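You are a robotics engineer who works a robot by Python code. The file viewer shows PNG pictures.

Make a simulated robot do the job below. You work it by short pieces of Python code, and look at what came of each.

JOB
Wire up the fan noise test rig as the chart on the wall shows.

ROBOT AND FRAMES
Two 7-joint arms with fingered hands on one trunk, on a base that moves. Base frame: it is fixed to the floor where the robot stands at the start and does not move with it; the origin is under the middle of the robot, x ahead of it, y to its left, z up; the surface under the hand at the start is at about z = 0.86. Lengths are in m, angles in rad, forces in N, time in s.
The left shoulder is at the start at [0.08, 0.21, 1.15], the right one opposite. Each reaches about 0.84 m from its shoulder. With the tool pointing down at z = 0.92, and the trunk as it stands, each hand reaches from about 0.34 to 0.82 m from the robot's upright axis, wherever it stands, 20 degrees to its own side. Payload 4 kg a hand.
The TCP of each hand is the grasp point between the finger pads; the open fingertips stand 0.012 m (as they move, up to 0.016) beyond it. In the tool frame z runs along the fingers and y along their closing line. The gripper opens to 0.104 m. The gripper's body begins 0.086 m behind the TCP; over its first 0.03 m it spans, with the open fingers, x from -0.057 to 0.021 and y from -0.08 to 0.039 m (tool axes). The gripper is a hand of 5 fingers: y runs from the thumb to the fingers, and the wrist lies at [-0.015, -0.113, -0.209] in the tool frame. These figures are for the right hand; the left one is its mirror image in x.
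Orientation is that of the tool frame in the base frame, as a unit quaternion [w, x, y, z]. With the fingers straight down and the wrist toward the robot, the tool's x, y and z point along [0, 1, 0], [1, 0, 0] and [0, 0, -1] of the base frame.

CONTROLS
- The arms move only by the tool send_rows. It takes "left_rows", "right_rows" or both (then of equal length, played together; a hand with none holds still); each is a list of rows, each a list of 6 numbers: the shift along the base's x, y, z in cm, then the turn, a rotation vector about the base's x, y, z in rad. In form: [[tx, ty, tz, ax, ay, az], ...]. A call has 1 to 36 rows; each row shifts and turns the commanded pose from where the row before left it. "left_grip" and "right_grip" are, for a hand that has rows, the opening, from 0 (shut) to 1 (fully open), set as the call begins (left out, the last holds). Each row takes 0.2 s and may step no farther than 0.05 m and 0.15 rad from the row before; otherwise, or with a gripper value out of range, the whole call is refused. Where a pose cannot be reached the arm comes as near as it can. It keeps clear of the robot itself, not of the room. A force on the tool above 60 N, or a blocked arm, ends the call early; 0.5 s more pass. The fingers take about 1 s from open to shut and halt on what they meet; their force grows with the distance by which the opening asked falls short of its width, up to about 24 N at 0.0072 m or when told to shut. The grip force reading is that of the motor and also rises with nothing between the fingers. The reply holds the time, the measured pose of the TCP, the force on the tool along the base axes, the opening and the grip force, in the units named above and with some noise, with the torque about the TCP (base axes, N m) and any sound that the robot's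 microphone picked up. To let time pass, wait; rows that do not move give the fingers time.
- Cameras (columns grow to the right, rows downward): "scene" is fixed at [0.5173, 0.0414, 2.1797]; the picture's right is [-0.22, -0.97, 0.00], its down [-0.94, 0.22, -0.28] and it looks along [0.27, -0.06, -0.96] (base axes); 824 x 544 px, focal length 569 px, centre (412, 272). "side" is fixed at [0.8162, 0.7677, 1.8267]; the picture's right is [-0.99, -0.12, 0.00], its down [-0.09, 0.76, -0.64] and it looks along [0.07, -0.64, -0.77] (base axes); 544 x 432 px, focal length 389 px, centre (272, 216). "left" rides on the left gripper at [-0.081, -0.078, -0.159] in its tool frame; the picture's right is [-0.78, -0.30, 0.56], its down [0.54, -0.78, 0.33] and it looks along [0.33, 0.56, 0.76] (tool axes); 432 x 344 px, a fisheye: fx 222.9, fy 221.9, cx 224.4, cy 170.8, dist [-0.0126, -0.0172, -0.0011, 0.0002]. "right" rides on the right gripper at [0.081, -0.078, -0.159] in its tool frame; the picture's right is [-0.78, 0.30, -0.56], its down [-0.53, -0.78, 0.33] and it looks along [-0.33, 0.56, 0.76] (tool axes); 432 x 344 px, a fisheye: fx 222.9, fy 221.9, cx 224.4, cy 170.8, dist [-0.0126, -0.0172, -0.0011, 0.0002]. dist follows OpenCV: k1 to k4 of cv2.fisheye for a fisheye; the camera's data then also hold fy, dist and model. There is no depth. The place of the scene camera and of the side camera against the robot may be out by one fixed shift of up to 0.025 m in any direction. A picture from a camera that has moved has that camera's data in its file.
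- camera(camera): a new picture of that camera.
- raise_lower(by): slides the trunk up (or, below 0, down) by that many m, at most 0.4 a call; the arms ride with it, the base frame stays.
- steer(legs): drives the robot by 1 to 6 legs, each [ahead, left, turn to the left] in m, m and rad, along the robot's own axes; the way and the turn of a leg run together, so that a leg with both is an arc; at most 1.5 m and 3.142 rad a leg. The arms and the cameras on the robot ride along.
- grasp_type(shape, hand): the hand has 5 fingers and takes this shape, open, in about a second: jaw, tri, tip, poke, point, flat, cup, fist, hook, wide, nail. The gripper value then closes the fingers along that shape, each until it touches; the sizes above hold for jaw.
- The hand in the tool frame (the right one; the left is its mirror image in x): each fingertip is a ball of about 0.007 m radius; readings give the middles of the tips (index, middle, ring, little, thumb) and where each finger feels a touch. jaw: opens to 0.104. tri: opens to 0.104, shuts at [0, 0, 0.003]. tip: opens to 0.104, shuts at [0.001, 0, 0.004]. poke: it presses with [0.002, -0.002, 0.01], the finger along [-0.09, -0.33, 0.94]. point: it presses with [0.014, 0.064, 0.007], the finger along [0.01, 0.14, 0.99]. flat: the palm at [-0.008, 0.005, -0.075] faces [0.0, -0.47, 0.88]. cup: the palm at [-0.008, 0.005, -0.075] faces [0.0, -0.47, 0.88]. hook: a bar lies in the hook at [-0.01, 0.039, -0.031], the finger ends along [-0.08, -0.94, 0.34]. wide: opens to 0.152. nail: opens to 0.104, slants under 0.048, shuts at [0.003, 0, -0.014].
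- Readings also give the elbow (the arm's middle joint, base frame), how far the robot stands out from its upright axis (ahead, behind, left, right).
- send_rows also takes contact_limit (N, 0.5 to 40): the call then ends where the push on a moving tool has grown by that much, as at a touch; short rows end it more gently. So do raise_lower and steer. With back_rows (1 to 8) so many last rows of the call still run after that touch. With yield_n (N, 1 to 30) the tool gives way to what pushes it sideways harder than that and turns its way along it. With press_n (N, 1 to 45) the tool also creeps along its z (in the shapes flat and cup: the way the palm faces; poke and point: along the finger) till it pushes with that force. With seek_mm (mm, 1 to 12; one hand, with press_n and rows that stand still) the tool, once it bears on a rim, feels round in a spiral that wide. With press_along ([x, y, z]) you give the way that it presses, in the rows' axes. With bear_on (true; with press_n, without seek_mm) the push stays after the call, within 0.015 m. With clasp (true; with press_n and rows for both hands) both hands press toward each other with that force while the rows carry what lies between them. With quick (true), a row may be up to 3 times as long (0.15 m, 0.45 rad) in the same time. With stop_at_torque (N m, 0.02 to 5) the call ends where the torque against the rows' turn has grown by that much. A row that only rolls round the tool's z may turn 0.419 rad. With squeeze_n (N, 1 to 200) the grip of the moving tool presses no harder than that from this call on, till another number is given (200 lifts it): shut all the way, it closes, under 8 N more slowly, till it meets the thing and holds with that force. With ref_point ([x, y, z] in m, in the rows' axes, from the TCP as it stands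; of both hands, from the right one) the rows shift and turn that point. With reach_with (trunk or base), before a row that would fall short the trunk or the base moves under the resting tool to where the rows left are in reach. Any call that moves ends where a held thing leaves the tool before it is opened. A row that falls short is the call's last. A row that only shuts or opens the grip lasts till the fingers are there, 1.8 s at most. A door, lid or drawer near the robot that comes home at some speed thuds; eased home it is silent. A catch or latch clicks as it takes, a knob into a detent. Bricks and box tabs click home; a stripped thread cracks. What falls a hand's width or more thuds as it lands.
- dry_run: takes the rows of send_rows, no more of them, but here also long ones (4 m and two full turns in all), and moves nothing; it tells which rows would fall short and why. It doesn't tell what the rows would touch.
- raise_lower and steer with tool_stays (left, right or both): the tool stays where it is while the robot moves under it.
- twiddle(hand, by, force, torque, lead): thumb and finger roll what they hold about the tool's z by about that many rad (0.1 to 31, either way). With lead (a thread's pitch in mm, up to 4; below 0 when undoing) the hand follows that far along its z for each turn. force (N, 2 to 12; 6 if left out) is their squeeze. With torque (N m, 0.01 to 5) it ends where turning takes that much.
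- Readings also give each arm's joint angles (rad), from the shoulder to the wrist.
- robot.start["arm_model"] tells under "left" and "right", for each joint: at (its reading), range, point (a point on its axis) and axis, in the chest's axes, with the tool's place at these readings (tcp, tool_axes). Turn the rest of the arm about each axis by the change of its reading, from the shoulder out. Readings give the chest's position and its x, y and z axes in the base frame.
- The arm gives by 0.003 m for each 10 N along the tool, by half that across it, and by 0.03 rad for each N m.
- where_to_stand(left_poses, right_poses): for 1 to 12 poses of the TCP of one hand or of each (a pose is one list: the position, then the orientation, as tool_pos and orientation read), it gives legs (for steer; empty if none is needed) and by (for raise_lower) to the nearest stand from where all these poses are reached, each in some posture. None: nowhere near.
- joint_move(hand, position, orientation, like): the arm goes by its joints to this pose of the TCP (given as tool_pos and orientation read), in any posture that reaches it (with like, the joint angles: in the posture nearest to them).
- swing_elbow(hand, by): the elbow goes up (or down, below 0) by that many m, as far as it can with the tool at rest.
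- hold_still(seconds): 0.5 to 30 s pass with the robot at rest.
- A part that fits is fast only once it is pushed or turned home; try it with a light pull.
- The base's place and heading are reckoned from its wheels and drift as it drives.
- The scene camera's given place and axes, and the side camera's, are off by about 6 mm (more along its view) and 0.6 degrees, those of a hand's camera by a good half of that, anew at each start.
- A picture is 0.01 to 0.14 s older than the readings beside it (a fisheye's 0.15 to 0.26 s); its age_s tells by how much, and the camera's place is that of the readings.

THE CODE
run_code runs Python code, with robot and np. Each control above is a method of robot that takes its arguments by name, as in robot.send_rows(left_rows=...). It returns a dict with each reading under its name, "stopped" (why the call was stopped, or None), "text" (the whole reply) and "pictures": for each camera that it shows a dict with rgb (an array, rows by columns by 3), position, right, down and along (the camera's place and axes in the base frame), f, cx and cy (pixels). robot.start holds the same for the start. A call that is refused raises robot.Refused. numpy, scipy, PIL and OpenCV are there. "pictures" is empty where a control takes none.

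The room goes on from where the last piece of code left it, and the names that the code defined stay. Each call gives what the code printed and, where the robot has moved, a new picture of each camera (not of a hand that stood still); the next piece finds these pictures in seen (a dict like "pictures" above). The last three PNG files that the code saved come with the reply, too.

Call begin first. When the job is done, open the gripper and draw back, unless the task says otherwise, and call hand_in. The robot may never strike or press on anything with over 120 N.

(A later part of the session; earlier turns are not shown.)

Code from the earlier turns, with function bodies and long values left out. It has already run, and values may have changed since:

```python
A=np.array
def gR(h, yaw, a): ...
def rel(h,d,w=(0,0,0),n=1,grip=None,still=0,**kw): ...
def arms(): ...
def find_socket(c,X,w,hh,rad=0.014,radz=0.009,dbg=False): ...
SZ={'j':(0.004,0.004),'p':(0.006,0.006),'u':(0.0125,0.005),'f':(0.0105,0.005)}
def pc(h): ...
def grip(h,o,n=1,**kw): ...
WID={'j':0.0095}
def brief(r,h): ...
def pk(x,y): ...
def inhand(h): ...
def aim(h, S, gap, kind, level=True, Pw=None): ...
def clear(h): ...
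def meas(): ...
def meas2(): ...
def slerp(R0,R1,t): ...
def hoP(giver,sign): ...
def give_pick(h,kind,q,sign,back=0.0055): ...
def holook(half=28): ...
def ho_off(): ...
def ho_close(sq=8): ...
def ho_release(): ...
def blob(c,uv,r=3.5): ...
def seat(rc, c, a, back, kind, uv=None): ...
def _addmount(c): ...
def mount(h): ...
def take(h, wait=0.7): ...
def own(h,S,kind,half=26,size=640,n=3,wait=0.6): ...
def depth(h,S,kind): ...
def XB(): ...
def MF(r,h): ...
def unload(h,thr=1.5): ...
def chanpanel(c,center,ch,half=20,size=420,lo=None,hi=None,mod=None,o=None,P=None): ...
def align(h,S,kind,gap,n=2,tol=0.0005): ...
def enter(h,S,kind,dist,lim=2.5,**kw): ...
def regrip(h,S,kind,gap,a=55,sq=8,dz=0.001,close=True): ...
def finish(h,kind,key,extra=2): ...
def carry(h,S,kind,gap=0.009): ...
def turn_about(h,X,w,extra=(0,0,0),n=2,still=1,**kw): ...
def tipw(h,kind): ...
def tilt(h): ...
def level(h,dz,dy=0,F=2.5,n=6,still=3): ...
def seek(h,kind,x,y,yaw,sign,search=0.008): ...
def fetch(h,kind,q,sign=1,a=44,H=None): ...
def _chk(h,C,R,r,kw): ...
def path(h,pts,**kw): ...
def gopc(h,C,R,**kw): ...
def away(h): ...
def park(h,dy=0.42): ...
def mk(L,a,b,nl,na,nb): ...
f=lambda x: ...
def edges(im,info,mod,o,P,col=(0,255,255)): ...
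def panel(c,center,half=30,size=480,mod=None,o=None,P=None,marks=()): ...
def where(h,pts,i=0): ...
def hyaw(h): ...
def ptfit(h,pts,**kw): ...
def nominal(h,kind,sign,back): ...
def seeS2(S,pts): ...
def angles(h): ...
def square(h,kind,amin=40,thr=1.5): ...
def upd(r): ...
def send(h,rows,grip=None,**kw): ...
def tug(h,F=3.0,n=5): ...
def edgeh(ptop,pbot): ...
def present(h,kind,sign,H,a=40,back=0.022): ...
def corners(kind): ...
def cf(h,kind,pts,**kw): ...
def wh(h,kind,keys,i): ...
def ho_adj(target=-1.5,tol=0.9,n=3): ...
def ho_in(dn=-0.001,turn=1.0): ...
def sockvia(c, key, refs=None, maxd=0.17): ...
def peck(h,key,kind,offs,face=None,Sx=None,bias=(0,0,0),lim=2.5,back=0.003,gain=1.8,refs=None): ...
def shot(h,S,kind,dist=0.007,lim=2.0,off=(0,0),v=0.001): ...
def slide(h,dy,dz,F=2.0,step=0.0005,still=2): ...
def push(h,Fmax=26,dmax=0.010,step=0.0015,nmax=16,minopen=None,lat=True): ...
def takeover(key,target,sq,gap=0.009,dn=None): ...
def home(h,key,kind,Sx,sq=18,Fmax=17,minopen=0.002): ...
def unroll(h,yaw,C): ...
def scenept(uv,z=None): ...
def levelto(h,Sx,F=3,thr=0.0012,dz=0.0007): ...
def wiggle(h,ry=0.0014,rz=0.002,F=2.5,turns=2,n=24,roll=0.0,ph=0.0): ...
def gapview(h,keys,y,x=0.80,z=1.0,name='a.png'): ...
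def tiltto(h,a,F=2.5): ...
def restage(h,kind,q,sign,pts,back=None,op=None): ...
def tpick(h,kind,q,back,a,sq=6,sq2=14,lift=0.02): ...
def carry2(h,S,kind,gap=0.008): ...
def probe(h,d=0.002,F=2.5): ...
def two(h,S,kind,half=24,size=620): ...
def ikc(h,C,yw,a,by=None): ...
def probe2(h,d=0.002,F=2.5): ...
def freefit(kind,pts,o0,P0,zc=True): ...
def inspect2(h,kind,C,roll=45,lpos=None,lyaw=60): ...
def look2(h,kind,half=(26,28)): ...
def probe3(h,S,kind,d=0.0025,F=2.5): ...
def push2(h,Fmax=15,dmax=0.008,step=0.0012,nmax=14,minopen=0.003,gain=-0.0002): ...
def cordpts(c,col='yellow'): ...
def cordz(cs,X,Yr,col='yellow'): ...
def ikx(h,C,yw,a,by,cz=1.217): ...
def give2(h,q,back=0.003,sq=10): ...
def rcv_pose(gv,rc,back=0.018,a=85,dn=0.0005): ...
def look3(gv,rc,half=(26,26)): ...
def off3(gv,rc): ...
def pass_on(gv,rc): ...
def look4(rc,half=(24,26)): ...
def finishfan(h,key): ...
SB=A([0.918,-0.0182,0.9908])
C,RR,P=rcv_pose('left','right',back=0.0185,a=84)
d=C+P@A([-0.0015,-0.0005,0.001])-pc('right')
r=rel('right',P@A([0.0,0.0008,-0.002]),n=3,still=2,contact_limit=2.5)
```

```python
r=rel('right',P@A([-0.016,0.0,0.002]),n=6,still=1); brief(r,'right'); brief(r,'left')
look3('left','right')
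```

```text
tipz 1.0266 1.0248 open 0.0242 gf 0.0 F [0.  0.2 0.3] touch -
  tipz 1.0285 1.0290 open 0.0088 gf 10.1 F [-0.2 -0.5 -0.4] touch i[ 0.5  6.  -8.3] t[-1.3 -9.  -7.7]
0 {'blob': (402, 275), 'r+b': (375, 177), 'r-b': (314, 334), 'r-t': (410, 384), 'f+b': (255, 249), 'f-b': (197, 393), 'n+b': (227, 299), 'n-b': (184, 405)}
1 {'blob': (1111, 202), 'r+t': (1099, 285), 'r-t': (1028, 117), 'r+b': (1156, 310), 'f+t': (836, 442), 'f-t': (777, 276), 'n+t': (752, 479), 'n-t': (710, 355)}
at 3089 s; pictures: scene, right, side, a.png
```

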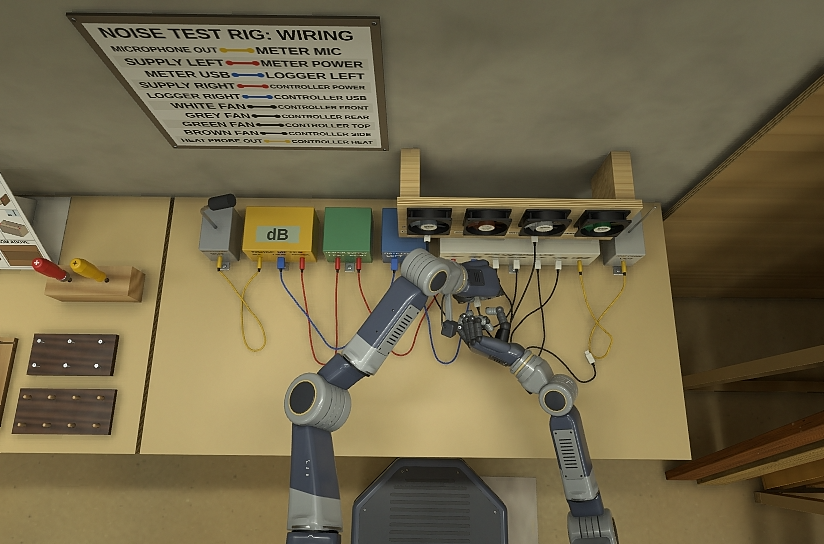

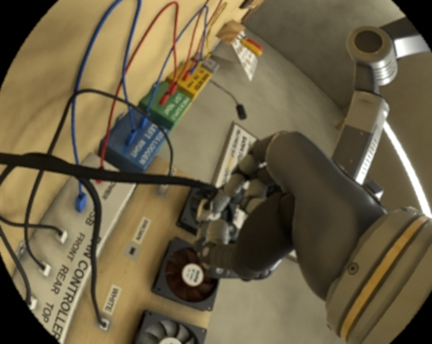

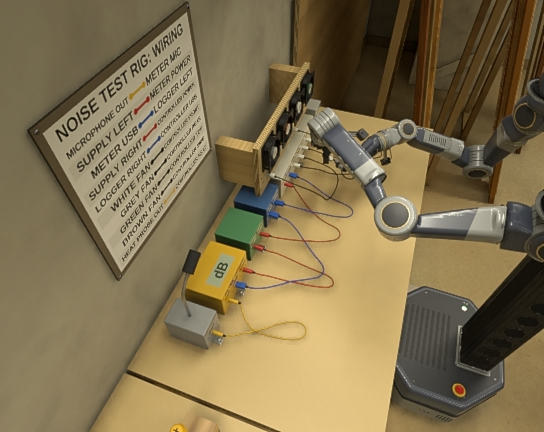

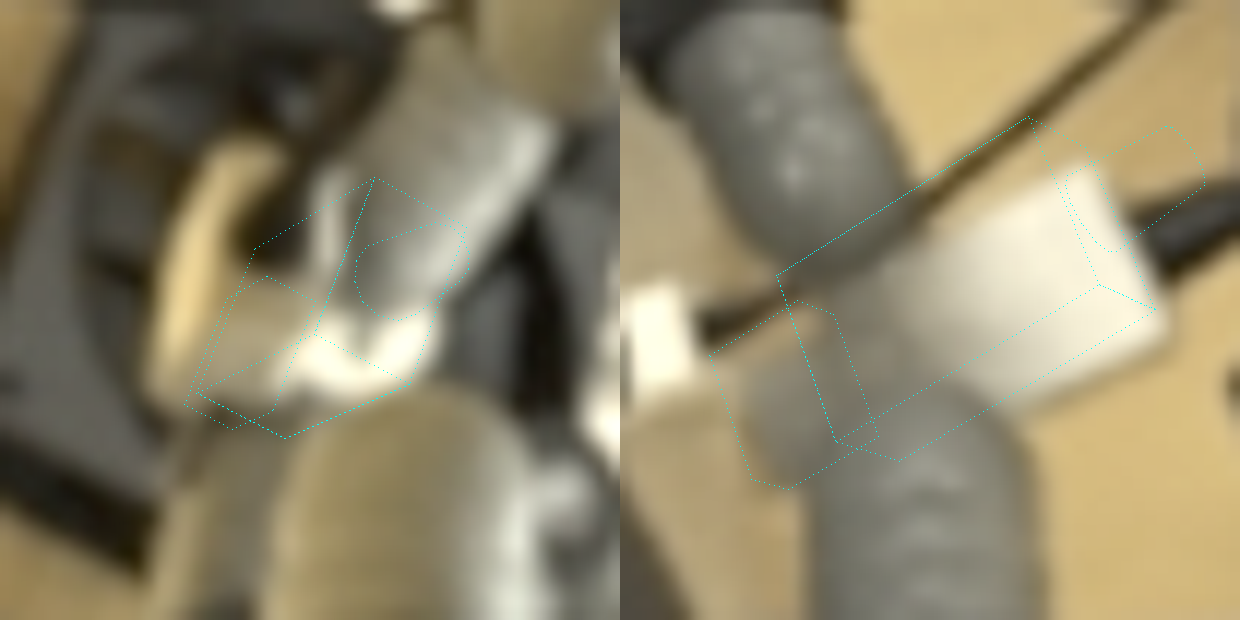

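```python
try:
    cf('left','f',[('blob',(275,232)),('r+b',(225,140)),('f-b',(148,395)),('r+t',(342,168)),('r-t',(1095,158)),('r+t',(1172,338)),('blob',(1172,250)),('n-t',(745,388))],sp=(.004,.004,.005),sa=(20,12),sr=20)
except Exception as e: print(e)
print(angles('left'),off3('left','left'))
look3('left','right')
```

```text
pt fit shift [ 0.8  0.1 -6.1] pitch,yaw,roll [ -9.9   1.4 -16.3] res px [ 0.3 -0.8  0.2 -0.5 -0.  -0.9 -0.6 -1.3 -0.8  0.2  0.1 -0.7 -1.1 -1.  -0.6 -0.8]
[ 11.3  12.4 -16.3] [-1.9 -4.   9.7]
0 {'blob': (363, 258), 'r+b': (311, 169), 'r-b': (294, 343), 'r-t': (405, 361), 'f+b': (247, 261), 'f-b': (231, 420), 'n+b': (246, 312), 'n-b': (234, 429)}
1 {'blob': (1123, 214), 'r+t': (1138, 306), 'r-t': (1049, 136), 'r+b': (1158, 310), 'f+t': (863, 450), 'f-t': (781, 282), 'n+t': (762, 480), 'n-t': (702, 354)}
at 3090 s; pictures: scene, side, a.png
```

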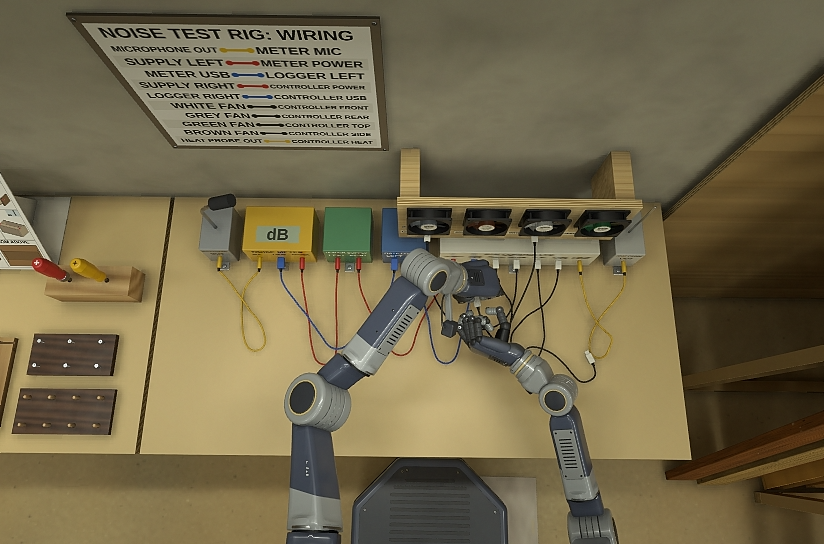

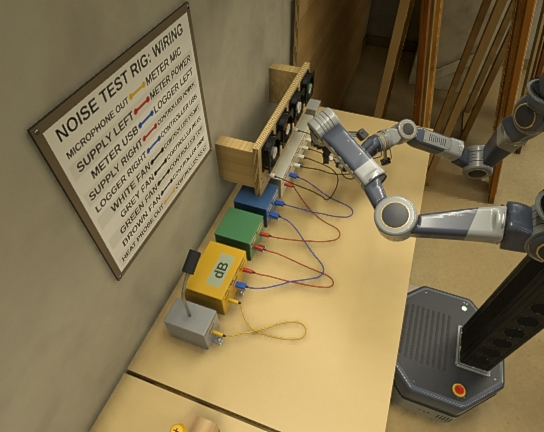

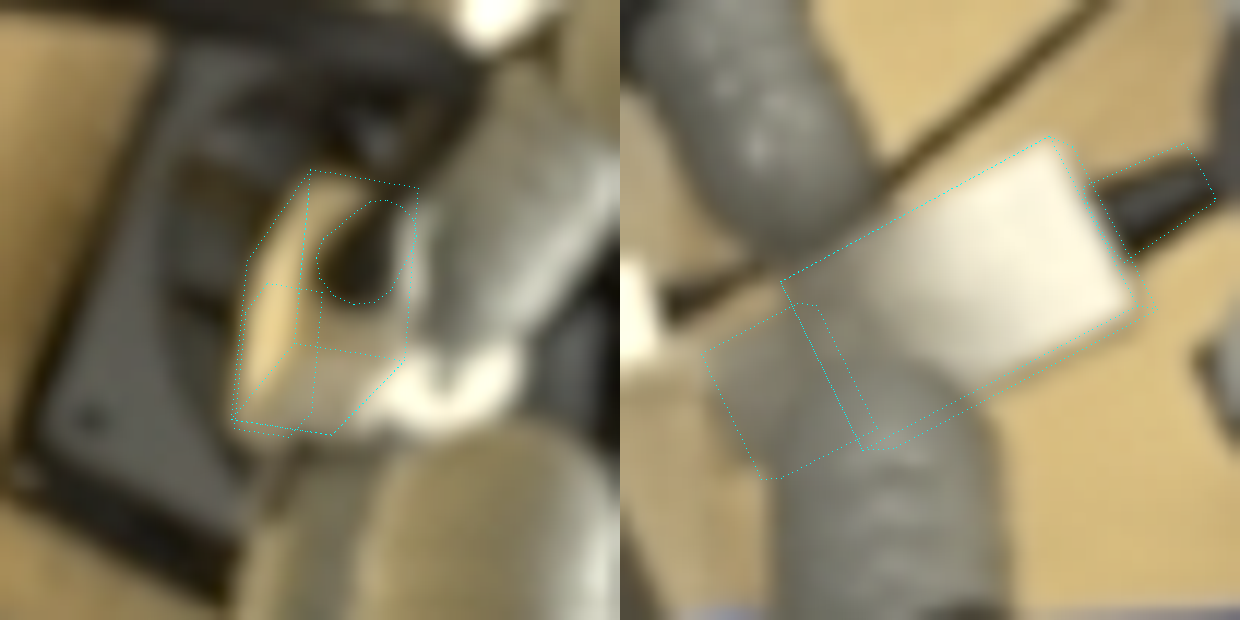

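```python
C,RR,P=rcv_pose('left','right',back=0.0185,a=83)
rel('right',[-0.012,0,0],n=3)
r=path('right',[(C+P@A([-0.026,0,0.003]),RR),(C+P@A([-0.016,0,0.002]),RR)],step=0.008,astep=0.06); print(off3('left','right')); brief(r,'right'); brief(r,'left')
look3('left','right'); arms()
```

```text
low elbow [ 0.2934 -0.2412  0.9379]
[-33.6   0.5   2.3]
  tipz 1.0101 1.0190 open 0.0242 gf 0.1 F [ 0.3 -0.6 -0.6] touch -
  tipz 1.0285 1.0304 open 0.0089 gf 9.6 F [-0.1  0.8  0.3] touch i[ 0.4  6.6 -7.9] t[-1.  -8.8 -8. ]
0 {'blob': (396, 265), 'r+b': (368, 168), 'r-b': (310, 326), 'r-t': (407, 375), 'f+b': (253, 246), 'f-b': (197, 391), 'n+b': (227, 298), 'n-b': (186, 404)}
1 {'blob': (1123, 214), 'r+t': (1138, 306), 'r-t': (1049, 136), 'r+b': (1158, 310), 'f+t': (863, 450), 'f-t': (781, 282), 'n+t': (762, 480), 'n-t': (702, 354)}
left tcp [ 0.762 -0.002  1.015] elbow [0.538 0.289 1.152] q [-0.005, 1.381, -1.04, 0.73, 1.482, -1.299, -0.775]
right tcp [ 0.744 -0.004  1.018] elbow [ 0.293 -0.241  0.938] q [0.942, 0.398, -1.159, 1.716, 1.33, -0.644, -2.735]
chest [0.1564 0.078  1.2207] base [0.1643 0.068  0.0654]
at 3093 s; pictures: scene, right, side, a.png
```

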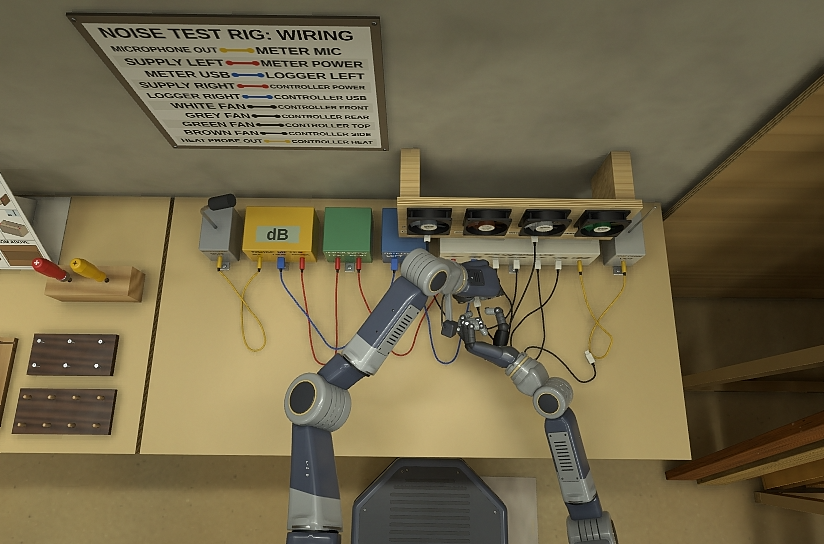

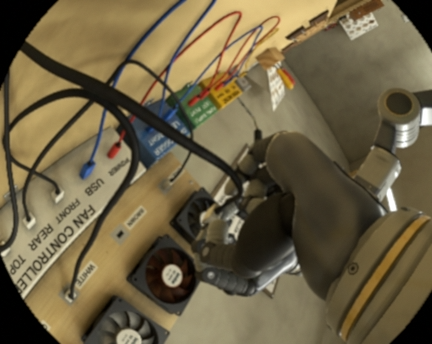

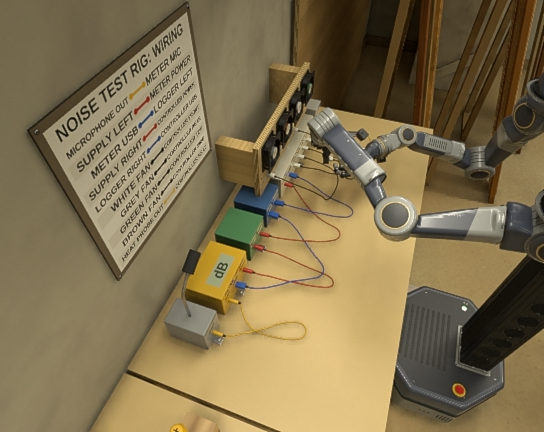

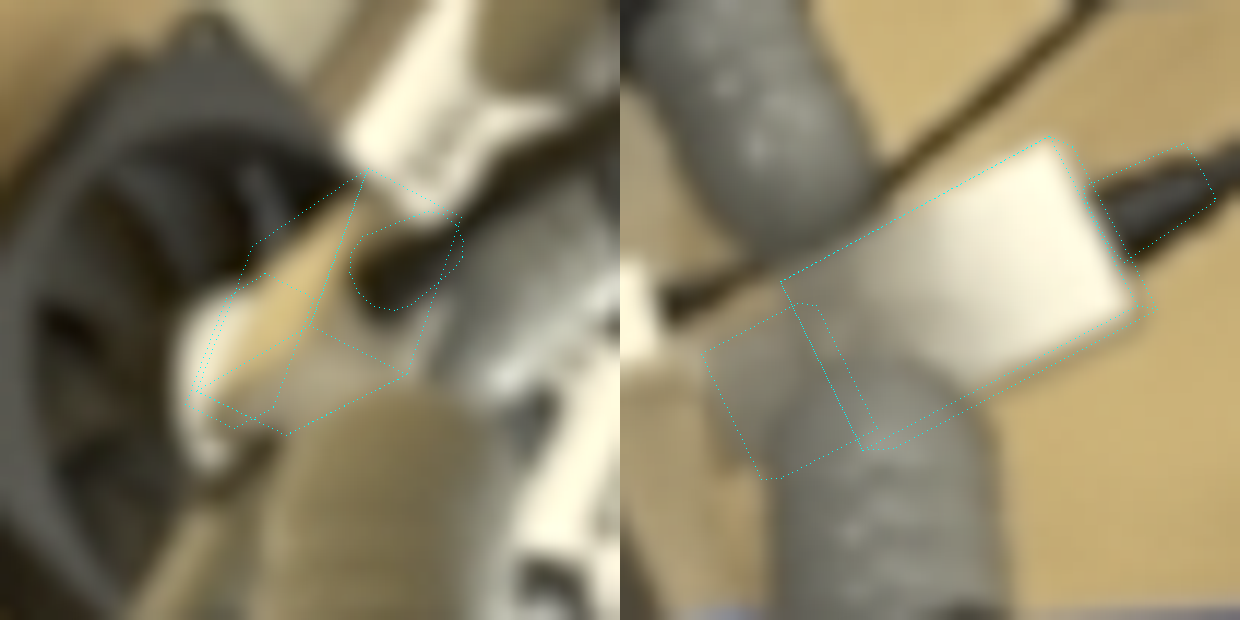

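```python
cf('left','f',[('blob',(392,278)),('r+b',(365,183)),('f-b',(208,405)),('r-t',(1052,136)),('r+t',(1138,308)),('blob',(1125,218))],sp=(.002,.002,.002),sa=(4,4),sr=2)
C,RR,P=rcv_pose('left','right',back=0.0185,a=83)
d=C+P@A([-0.0005,-0.0003,-0.0003])-pc('right')
r=rel('right',d,n=10,still=2,contact_limit=2.5); print(r['stopped'],off3('left','right')); brief(r,'right'); brief(r,'left')
look3('left','right')
```

```text
pt fit shift [ 0.2 -0.5  1.1] pitch,yaw,roll [-2.4 -0.8 -1.1] res px [ 0.4 -0.7  0.  -0.7 -0.   0.  -0.3 -0.2 -0.3 -0.2 -0.5 -0.4]
None [-20.2   2.    1. ]
  tipz 1.0115 1.0204 open 0.0242 gf 0.0 F [ 0.5 -0.6 -1.1] touch -
  tipz 1.0286 1.0305 open 0.0089 gf 9.8 F [-1.  -0.2 -0.4] touch i[-0.3  6.1 -7.9] t[-1.6 -8.8 -8.2]
0 {'blob': (410, 252), 'r+b': (375, 152), 'r-b': (321, 320), 'r-t': (426, 368), 'f+b': (254, 246), 'f-b': (201, 400), 'n+b': (228, 303), 'n-b': (189, 417)}
1 {'blob': (1131, 213), 'r+t': (1147, 305), 'r-t': (1060, 134), 'r+b': (1162, 309), 'f+t': (867, 446), 'f-t': (785, 275), 'n+t': (762, 474), 'n-t': (703, 347)}
at 3096 s; pictures: scene, right, side, a.png
```

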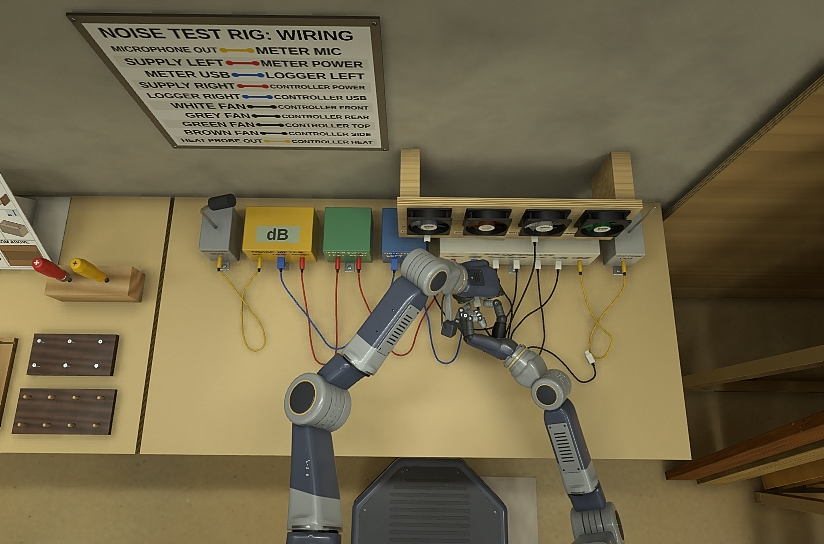

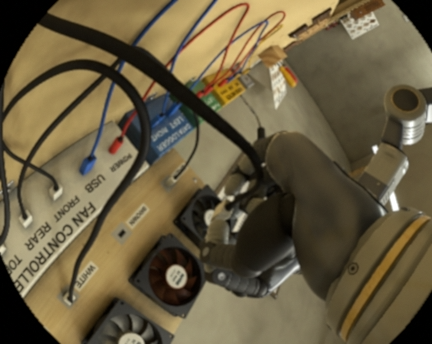

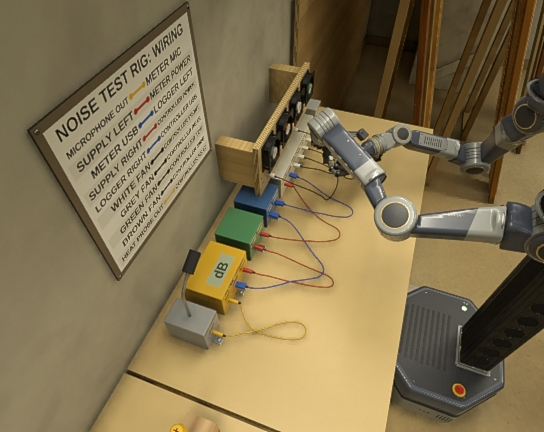

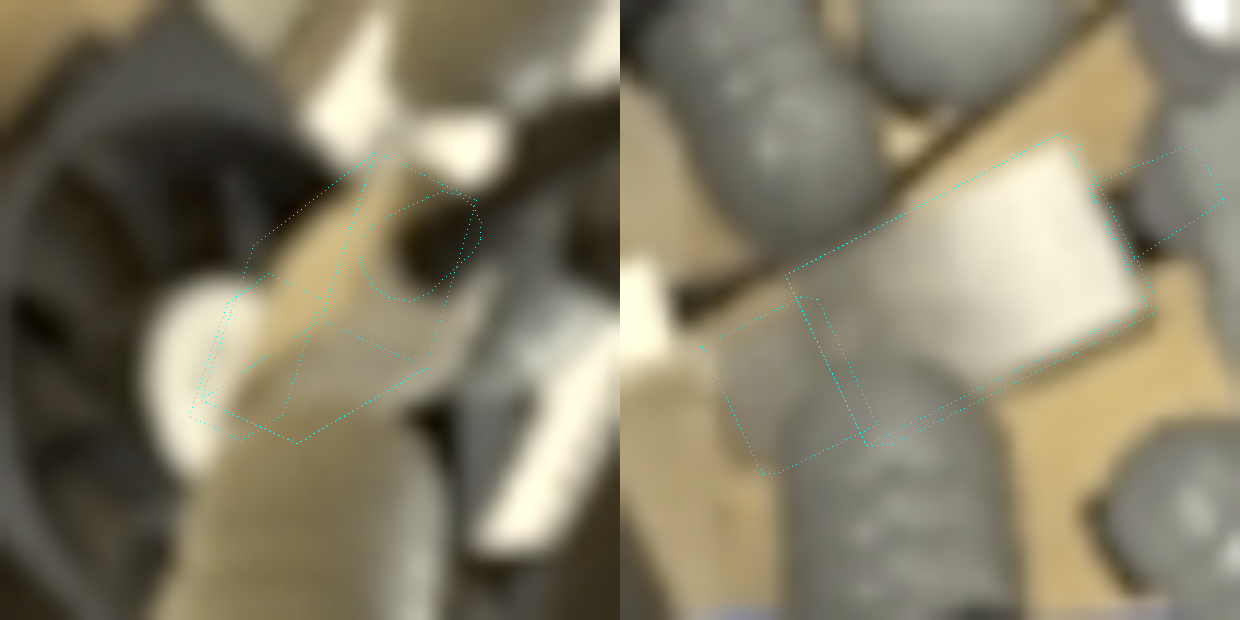

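```python
r=grip('right',0,6,squeeze_n=10); brief(r,'right'); brief(r,'left'); print(off3('left','right'))
look3('left','right')
```

```text
tipz 1.0124 1.0192 open 0.0087 gf 10.6 F [-0.6 -0.3  0. ] touch i[  2.4   6.  -10.5] t[  1.4  -8.8 -12.3]
  tipz 1.0285 1.0304 open 0.0093 gf 9.2 F [ 0.6 -0.3 -1. ] touch i[-0.5  5.1 -9.2] t[-0.9 -8.4 -7.9]
[-20.6   2.3   1.3]
0 {'blob': (412, 256), 'r+b': (378, 155), 'r-b': (323, 323), 'r-t': (428, 371), 'f+b': (257, 248), 'f-b': (203, 402), 'n+b': (231, 305), 'n-b': (192, 419)}
1 {'blob': (1131, 213), 'r+t': (1147, 305), 'r-t': (1060, 134), 'r+b': (1162, 309), 'f+t': (867, 446), 'f-t': (785, 275), 'n+t': (762, 474), 'n-t': (703, 347)}
at 3099 s; pictures: scene, right, side, a.png
```

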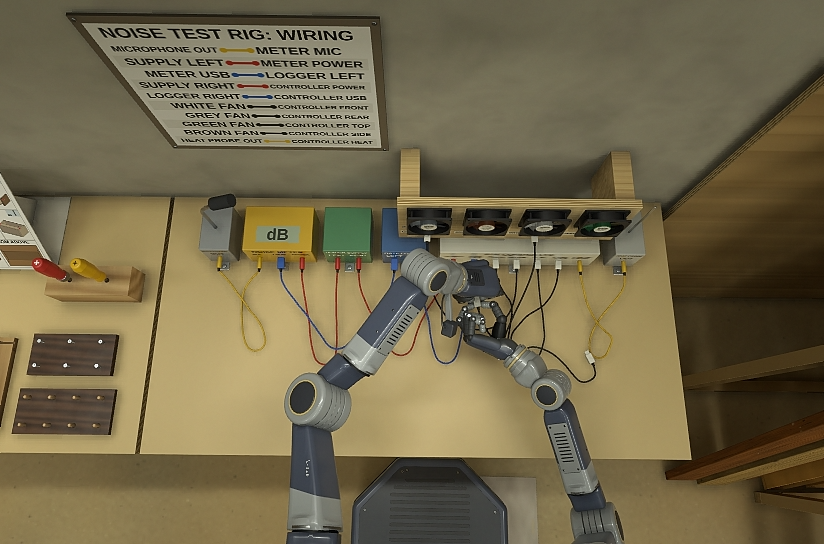

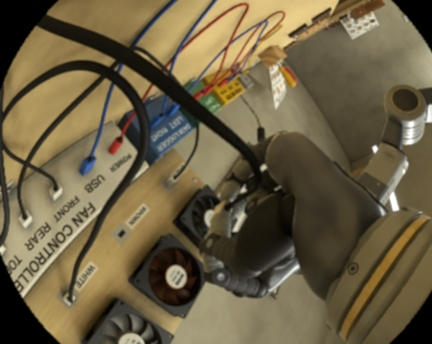

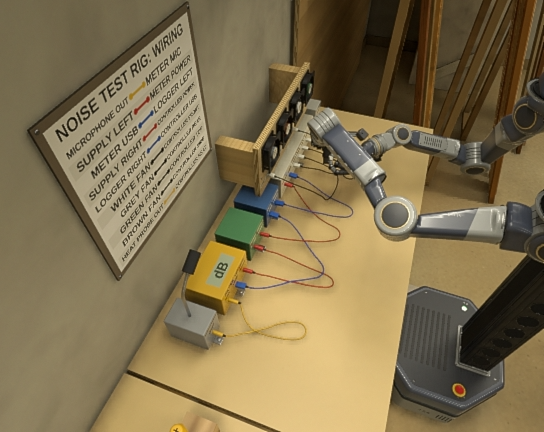

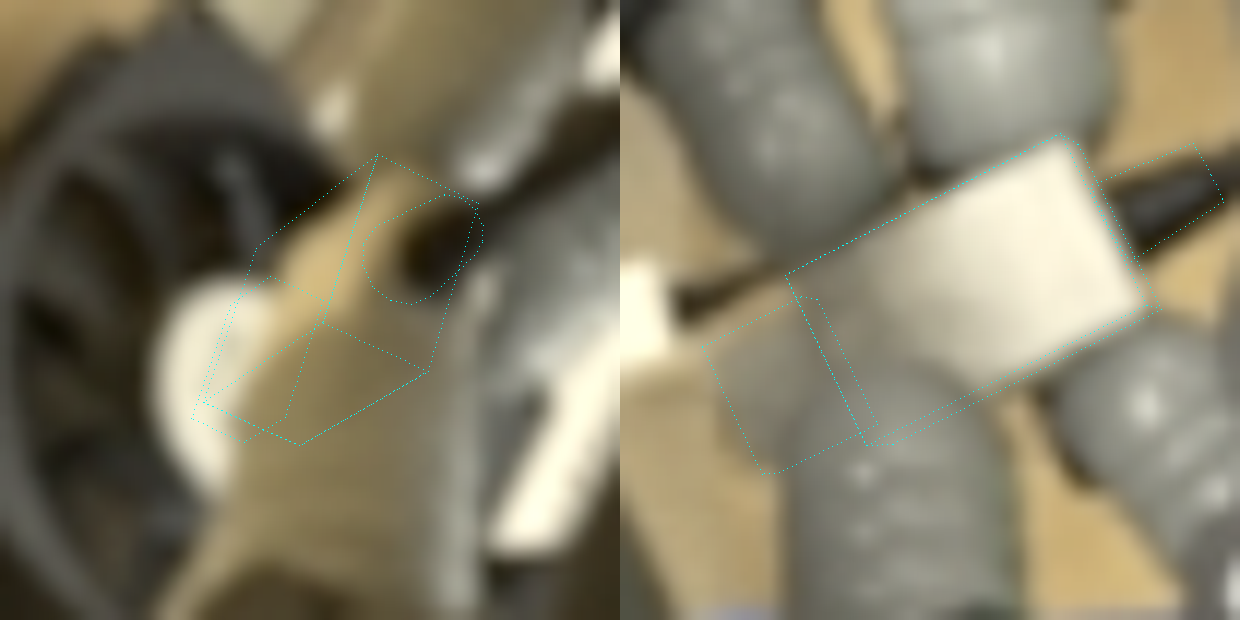

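```python
r=grip('right',0,3,squeeze_n=13); brief(r,'right'); brief(r,'left')
t=r['right_touch']
if abs(t[0][0]-t[4][0])<0.004 and r['right_opening']>0.007:
    pass_on('left','right'); look4('right')
else: print('hold', t)
```

```text
tipz 1.0126 1.0190 open 0.0086 gf 12.3 F [-0.6  1.2  0.6] touch i[ 1.3  6.3 -9.2] t[ -0.3  -8.  -11.6]
  tipz 1.0287 1.0306 open 0.0091 gf 9.4 F [-0.9 -1.4  0. ] touch i[-0.8  6.6 -7.3] t[-0.5 -8.6 -7.6]
  tipz 1.0128 1.0192 open 0.0086 gf 12.6 F [ 0.4  0.2 -0.1] touch i[ 1.   6.8 -9.7] t[  1.1  -8.3 -10.9]
  tipz 1.0127 1.0191 open 0.0086 gf 13.2 F [ 0.4 -0.8  0.5] touch i[  1.2   6.  -10.2] t[  1.   -8.2 -11.5]
0 {'blob': (416, 253), 'r+b': (379, 144), 'r-b': (320, 326), 'f+b': (247, 245), 'f-b': (190, 412), 'n+b': (219, 307), 'n-b': (177, 430)}
1 {'f+t': (901, 424), 'f-t': (822, 273), 'n+t': (800, 455), 'n-t': (742, 341), 'n+b': (806, 458), 'f+b': (907, 430)}
at 3105 s; pictures: scene, left, side, a.png
```

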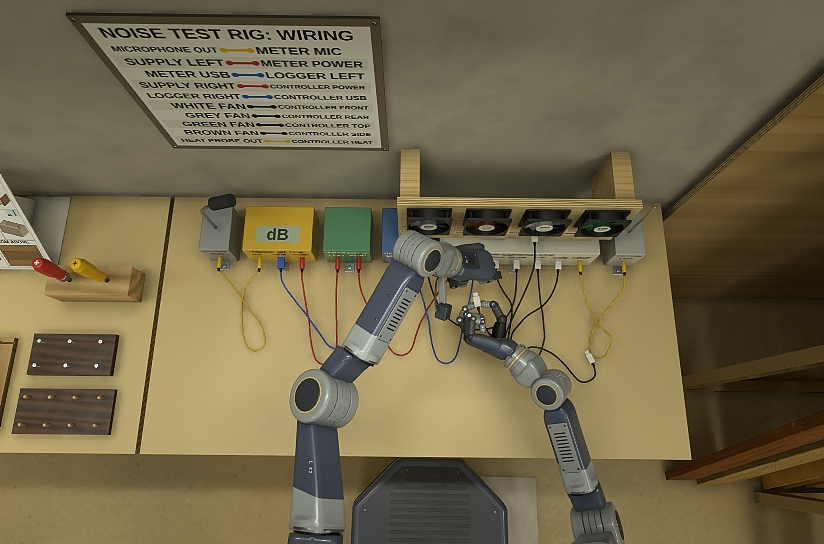

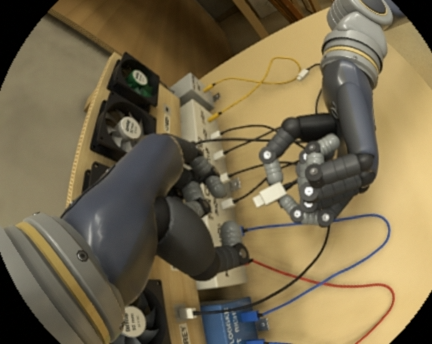

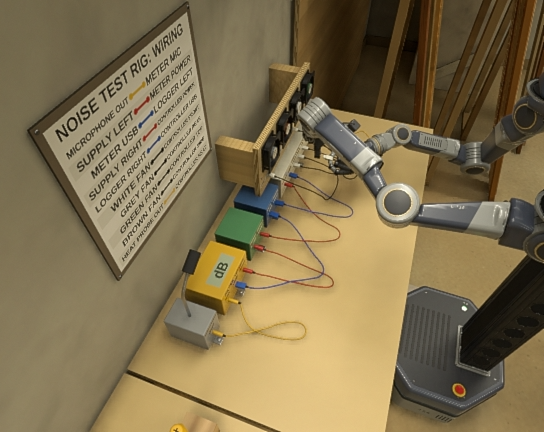

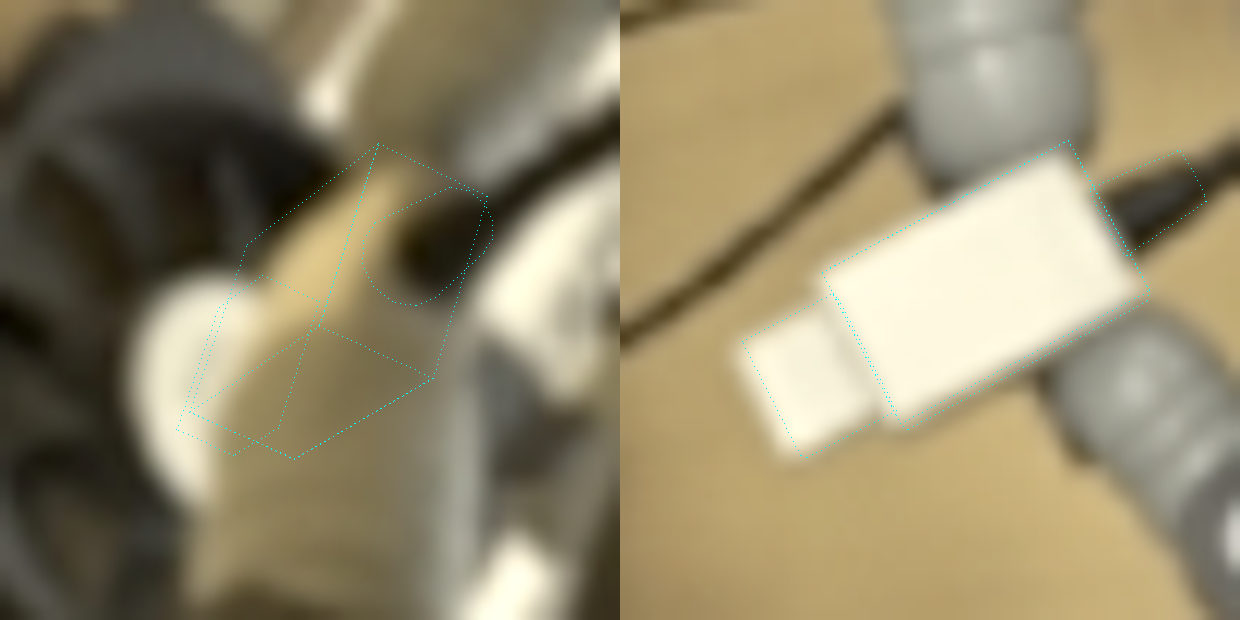

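```python
cf('right','f',[('blob',(440,255)),('r+b',(400,160)),('f+b',(275,250)),('f-t',(818,272)),('f+t',(893,428)),('n-t',(733,345)),('n+t',(790,465)),('r-t',(1062,143)),('r+t',(1140,298))],sp=(.003,.002,.003),sa=(6,6),sr=1)
h='right'; o,P=inhand(h); print((P.T@(pc(h)-o)*1e3).round(1),angles(h))
rel('left',[0,0.03,0.03],n=3); path('left',[((0.74,0.17,1.13),gR('left',25,0)),((0.64,0.34,1.12),gR('left',60,0))],step=0.03)
S=SB.copy(); Ct,Rt=aim(h,S,0.008,'f'); print(tilt(h))
r=path(h,[(Ct+[-0.11,0.005,0.025],Rt),(Ct+[-0.05,0,0.012],Rt)],step=0.012,astep=0.06); brief(r,h); arms(); print(tilt(h))
```

```text
pt fit shift [0.7 0.4 1.8] pitch,yaw,roll [-0.8 -0.2  0.2] res px [-0.1  0.5  0.1 -0.5 -0.2  0.5 -0.3  0.4  0.   0.2  0.   0.1  0.1 -0.3  0.2  0.2  0.5 -0.1]
[-21.3   1.7  -1.1] [ 14.7  12.4 -16.9]
94.47492673981557
low elbow [ 0.3801 -0.2539  0.974 ]
  tipz 1.0000 0.9995 open 0.0086 gf 12.6 F [-0.4 -0.6 -0.2] touch i[  1.    6.  -10.2] t[  1.   -8.5 -11.1]
left tcp [0.642 0.341 1.105] elbow [0.369 0.534 1.124] q [1.073, 1.288, -0.922, 1.759, 1.363, -1.604, -0.002]
right tcp [ 0.845 -0.017  1.001] elbow [ 0.38  -0.254  0.974] q [0.581, 0.661, -0.946, 1.353, 1.342, -0.452, -2.238]
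chest [0.1561 0.0788 1.22  ] base [0.1643 0.068  0.0654]
79.48796016179958
at 3112 s; pictures: scene, right, left, side
```

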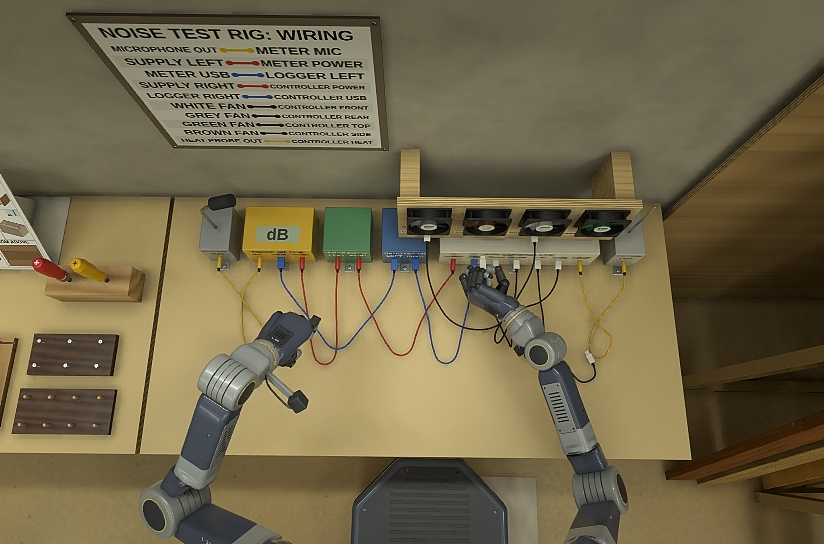

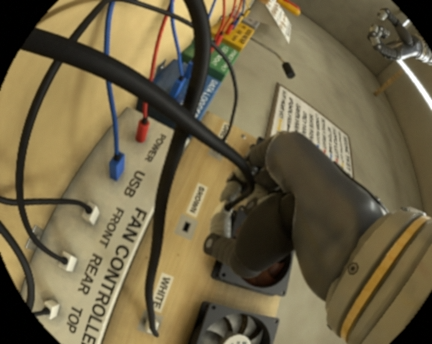

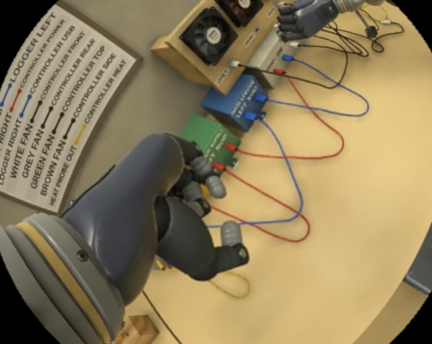

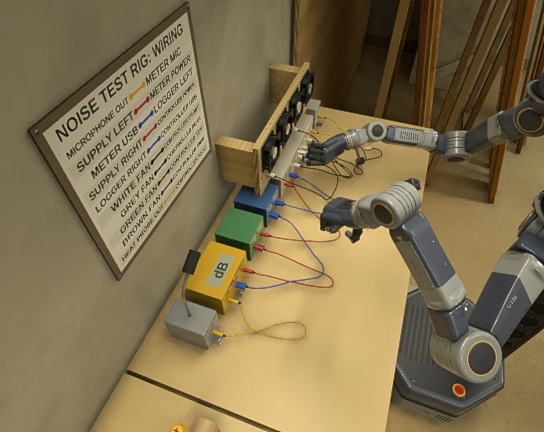

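```python
c0=take(h); Sx,sc=find_socket(c0,S,*SZ['f'],rad=0.006,radz=0.005); print(Sx,sc)
if sc>0.25: S=Sx.copy()
Ct,Rt=aim(h,S,0.008,'f')
r=rel(h,Ct-pc(h),n=12,still=2,contact_limit=3); print(r['stopped']); brief(r,h)
c=own(h,S,'f',n=5)
wh(h,'f',['blob','r+b','f+b','f-b','n-b','n-t'],0);wh(h,'f',['f+b','f-b','n-b','n-t','n+b'],1)
```

```text
[ 0.918  -0.0184  0.9911] 0.6658345358072573
None
  tipz 0.9898 0.9893 open 0.0086 gf 13.1 F [ 0.6 -0.2  0.5] touch i[  1.    5.9 -10. ] t[  1.3  -8.8 -10.8]
tip-socket mm [-6.6  1.1  0.2]
0 {'blob': (418, 262), 'r+b': (382, 159), 'f+b': (259, 257), 'f-b': (205, 415), 'n-b': (193, 432), 'n-t': (247, 456)}
1 {'f+b': (1007, 88), 'f-b': (906, 382), 'n-b': (885, 414), 'n-t': (985, 459), 'n+b': (958, 199)}
at 3117 s; pictures: scene, right, side, a.png
```

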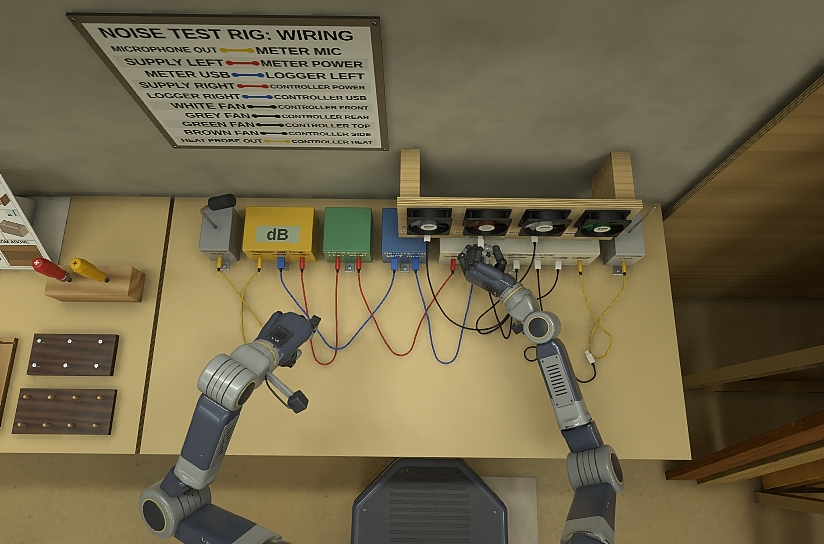

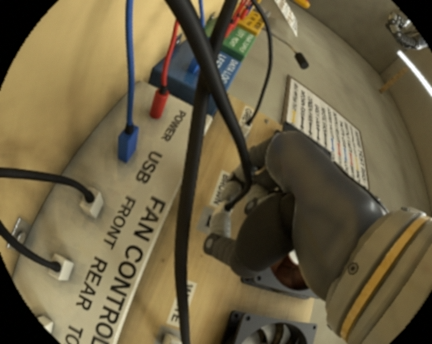

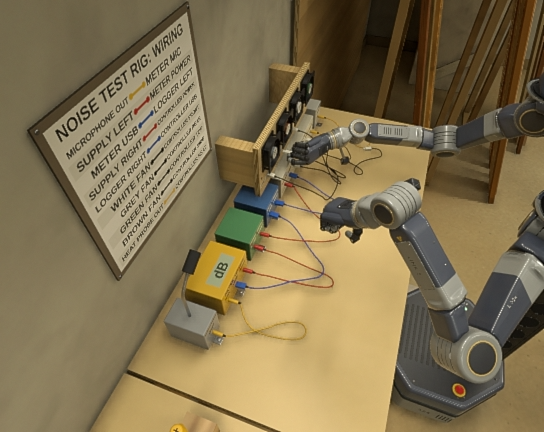

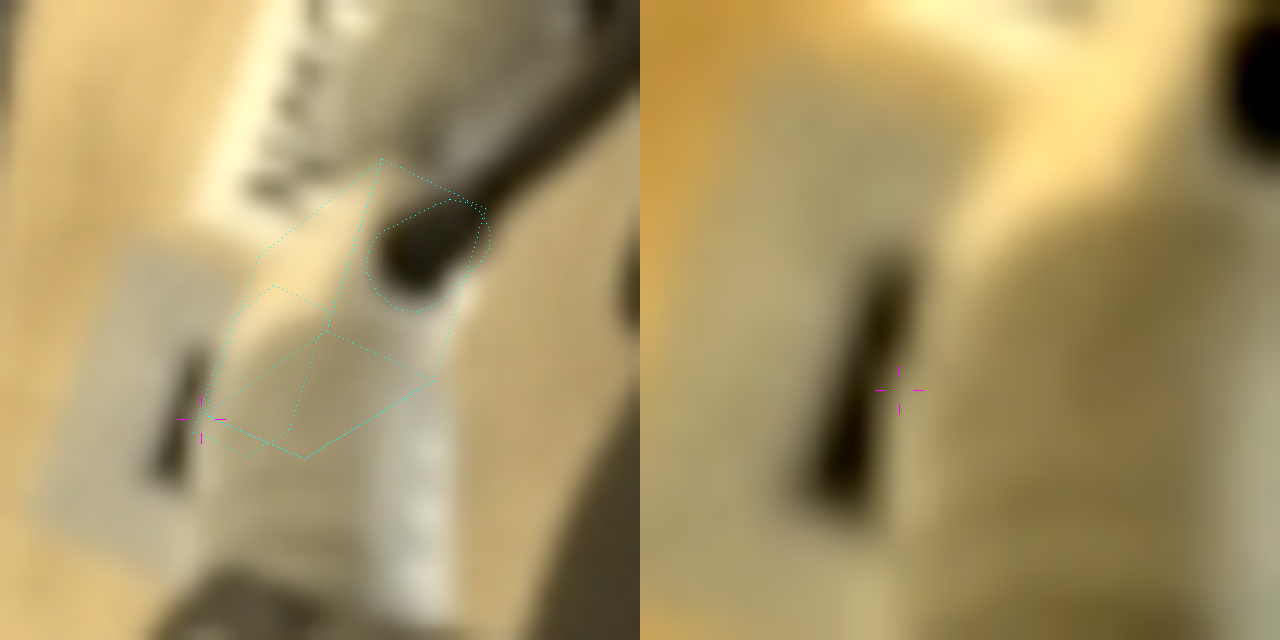

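```python
S2=seeS2(S,[((-0.00525,-0.0025),(790,505)),((0.00525,-0.0025),(875,250))])
cf(h,'f',[('blob',(416,255)),('f+b',(255,252))],sp=(.0007,.002,.002),sa=(2,2),sr=1)
S=S2; print(depth(h,S,'f'),angles(h))
r=shot(h,S,'f',dist=0.006,off=(0,0))
c=own(h,S,'f',n=4)
```

```text
socket seen off by [[0.0, -1.4, -0.3], [0.0, 0.1, -0.5]]
pt fit shift [-0.   0.3 -0.3] pitch,yaw,roll [ 0.2 -0.2 -0. ] res px [-0.  0.  0. -0.]
[-6.7  2.   0.2] [-0.4 -0.5 -0.2]
offset [-6.7  2.   0.2]
depth [0.9 0.2 0.4] F [-0.2  0.1 -0.1] touch pinch [-28.4   1.8  -0.2]
tip-socket mm [0.9 0.2 0.4]
at 3121 s; pictures: scene, right, side, a.png
```

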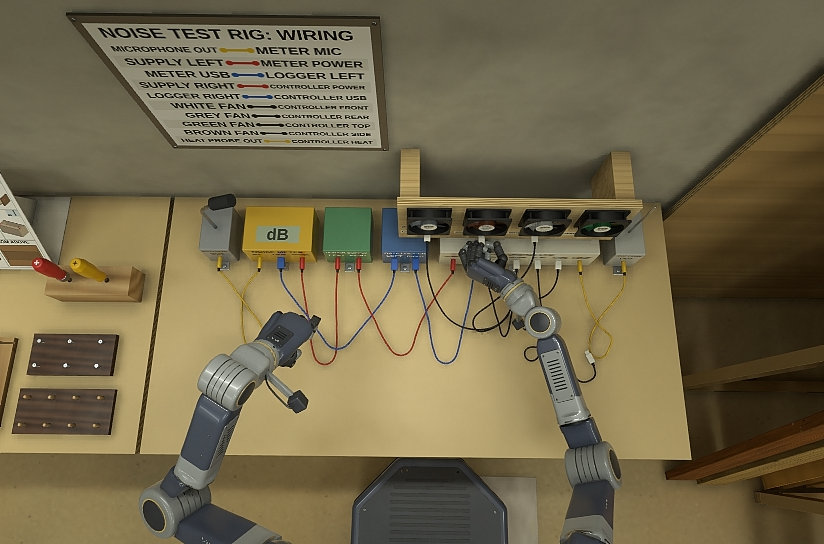

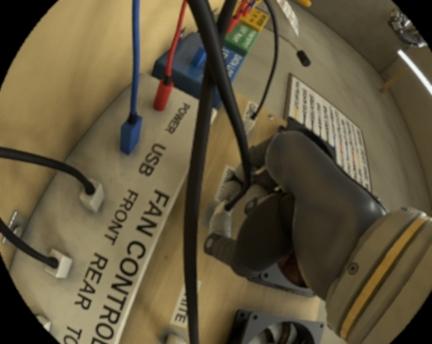

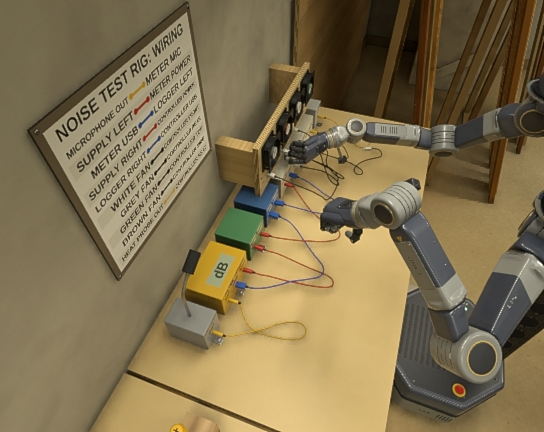

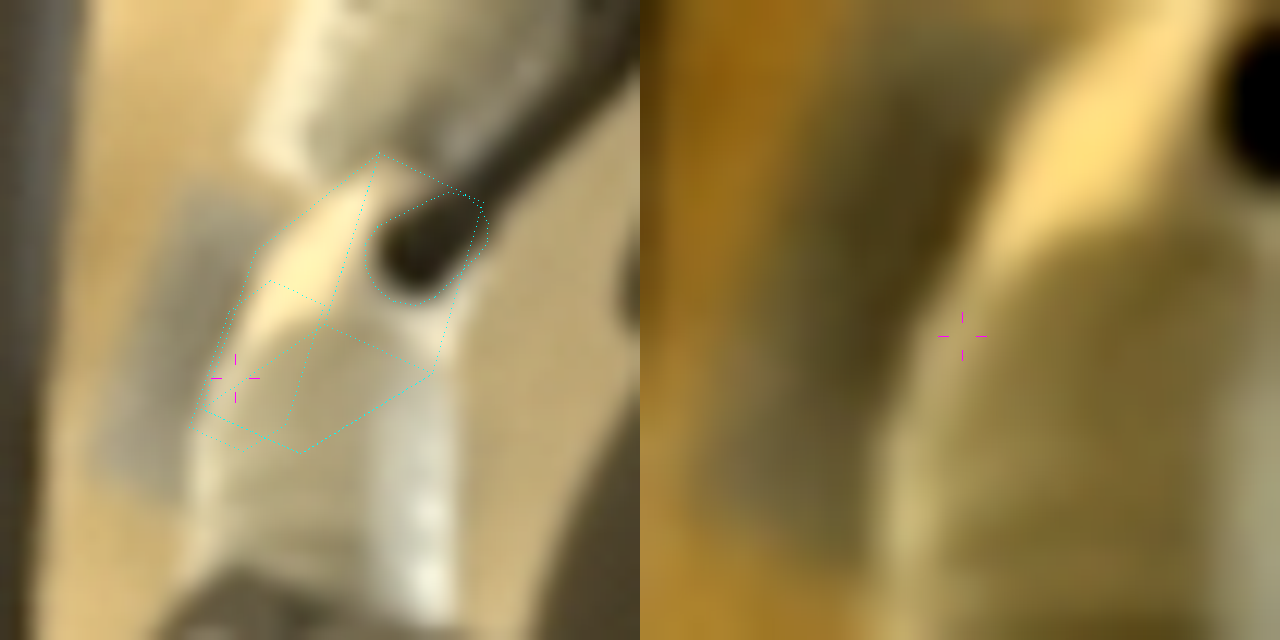

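```python
r=slide(h,0.0,0.0001,F=2.5,still=6); print(depth(h,S,'f'))
probe3(h,S,'f',d=0.0025)
c=own(h,S,'f',n=4)
```

```text
slide moved [ 1.4 -0.1 -0.8] F [-2.4  0.1 -1. ] None
[ 2.2  0.  -0.4]
  probe [-1.5 -1.9 -0. ] [ 3.6  1.8 -0. ]
  probe [-1.8  2.7  0.2] [ 3.3 -1.   0.1]
  probe [-2.5  0.2  0. ] [ 3.5 -0.6 -0.3]
tip-socket mm [ 3.5 -0.6 -0.3]
at 3128 s; pictures: scene, side, a.png
```

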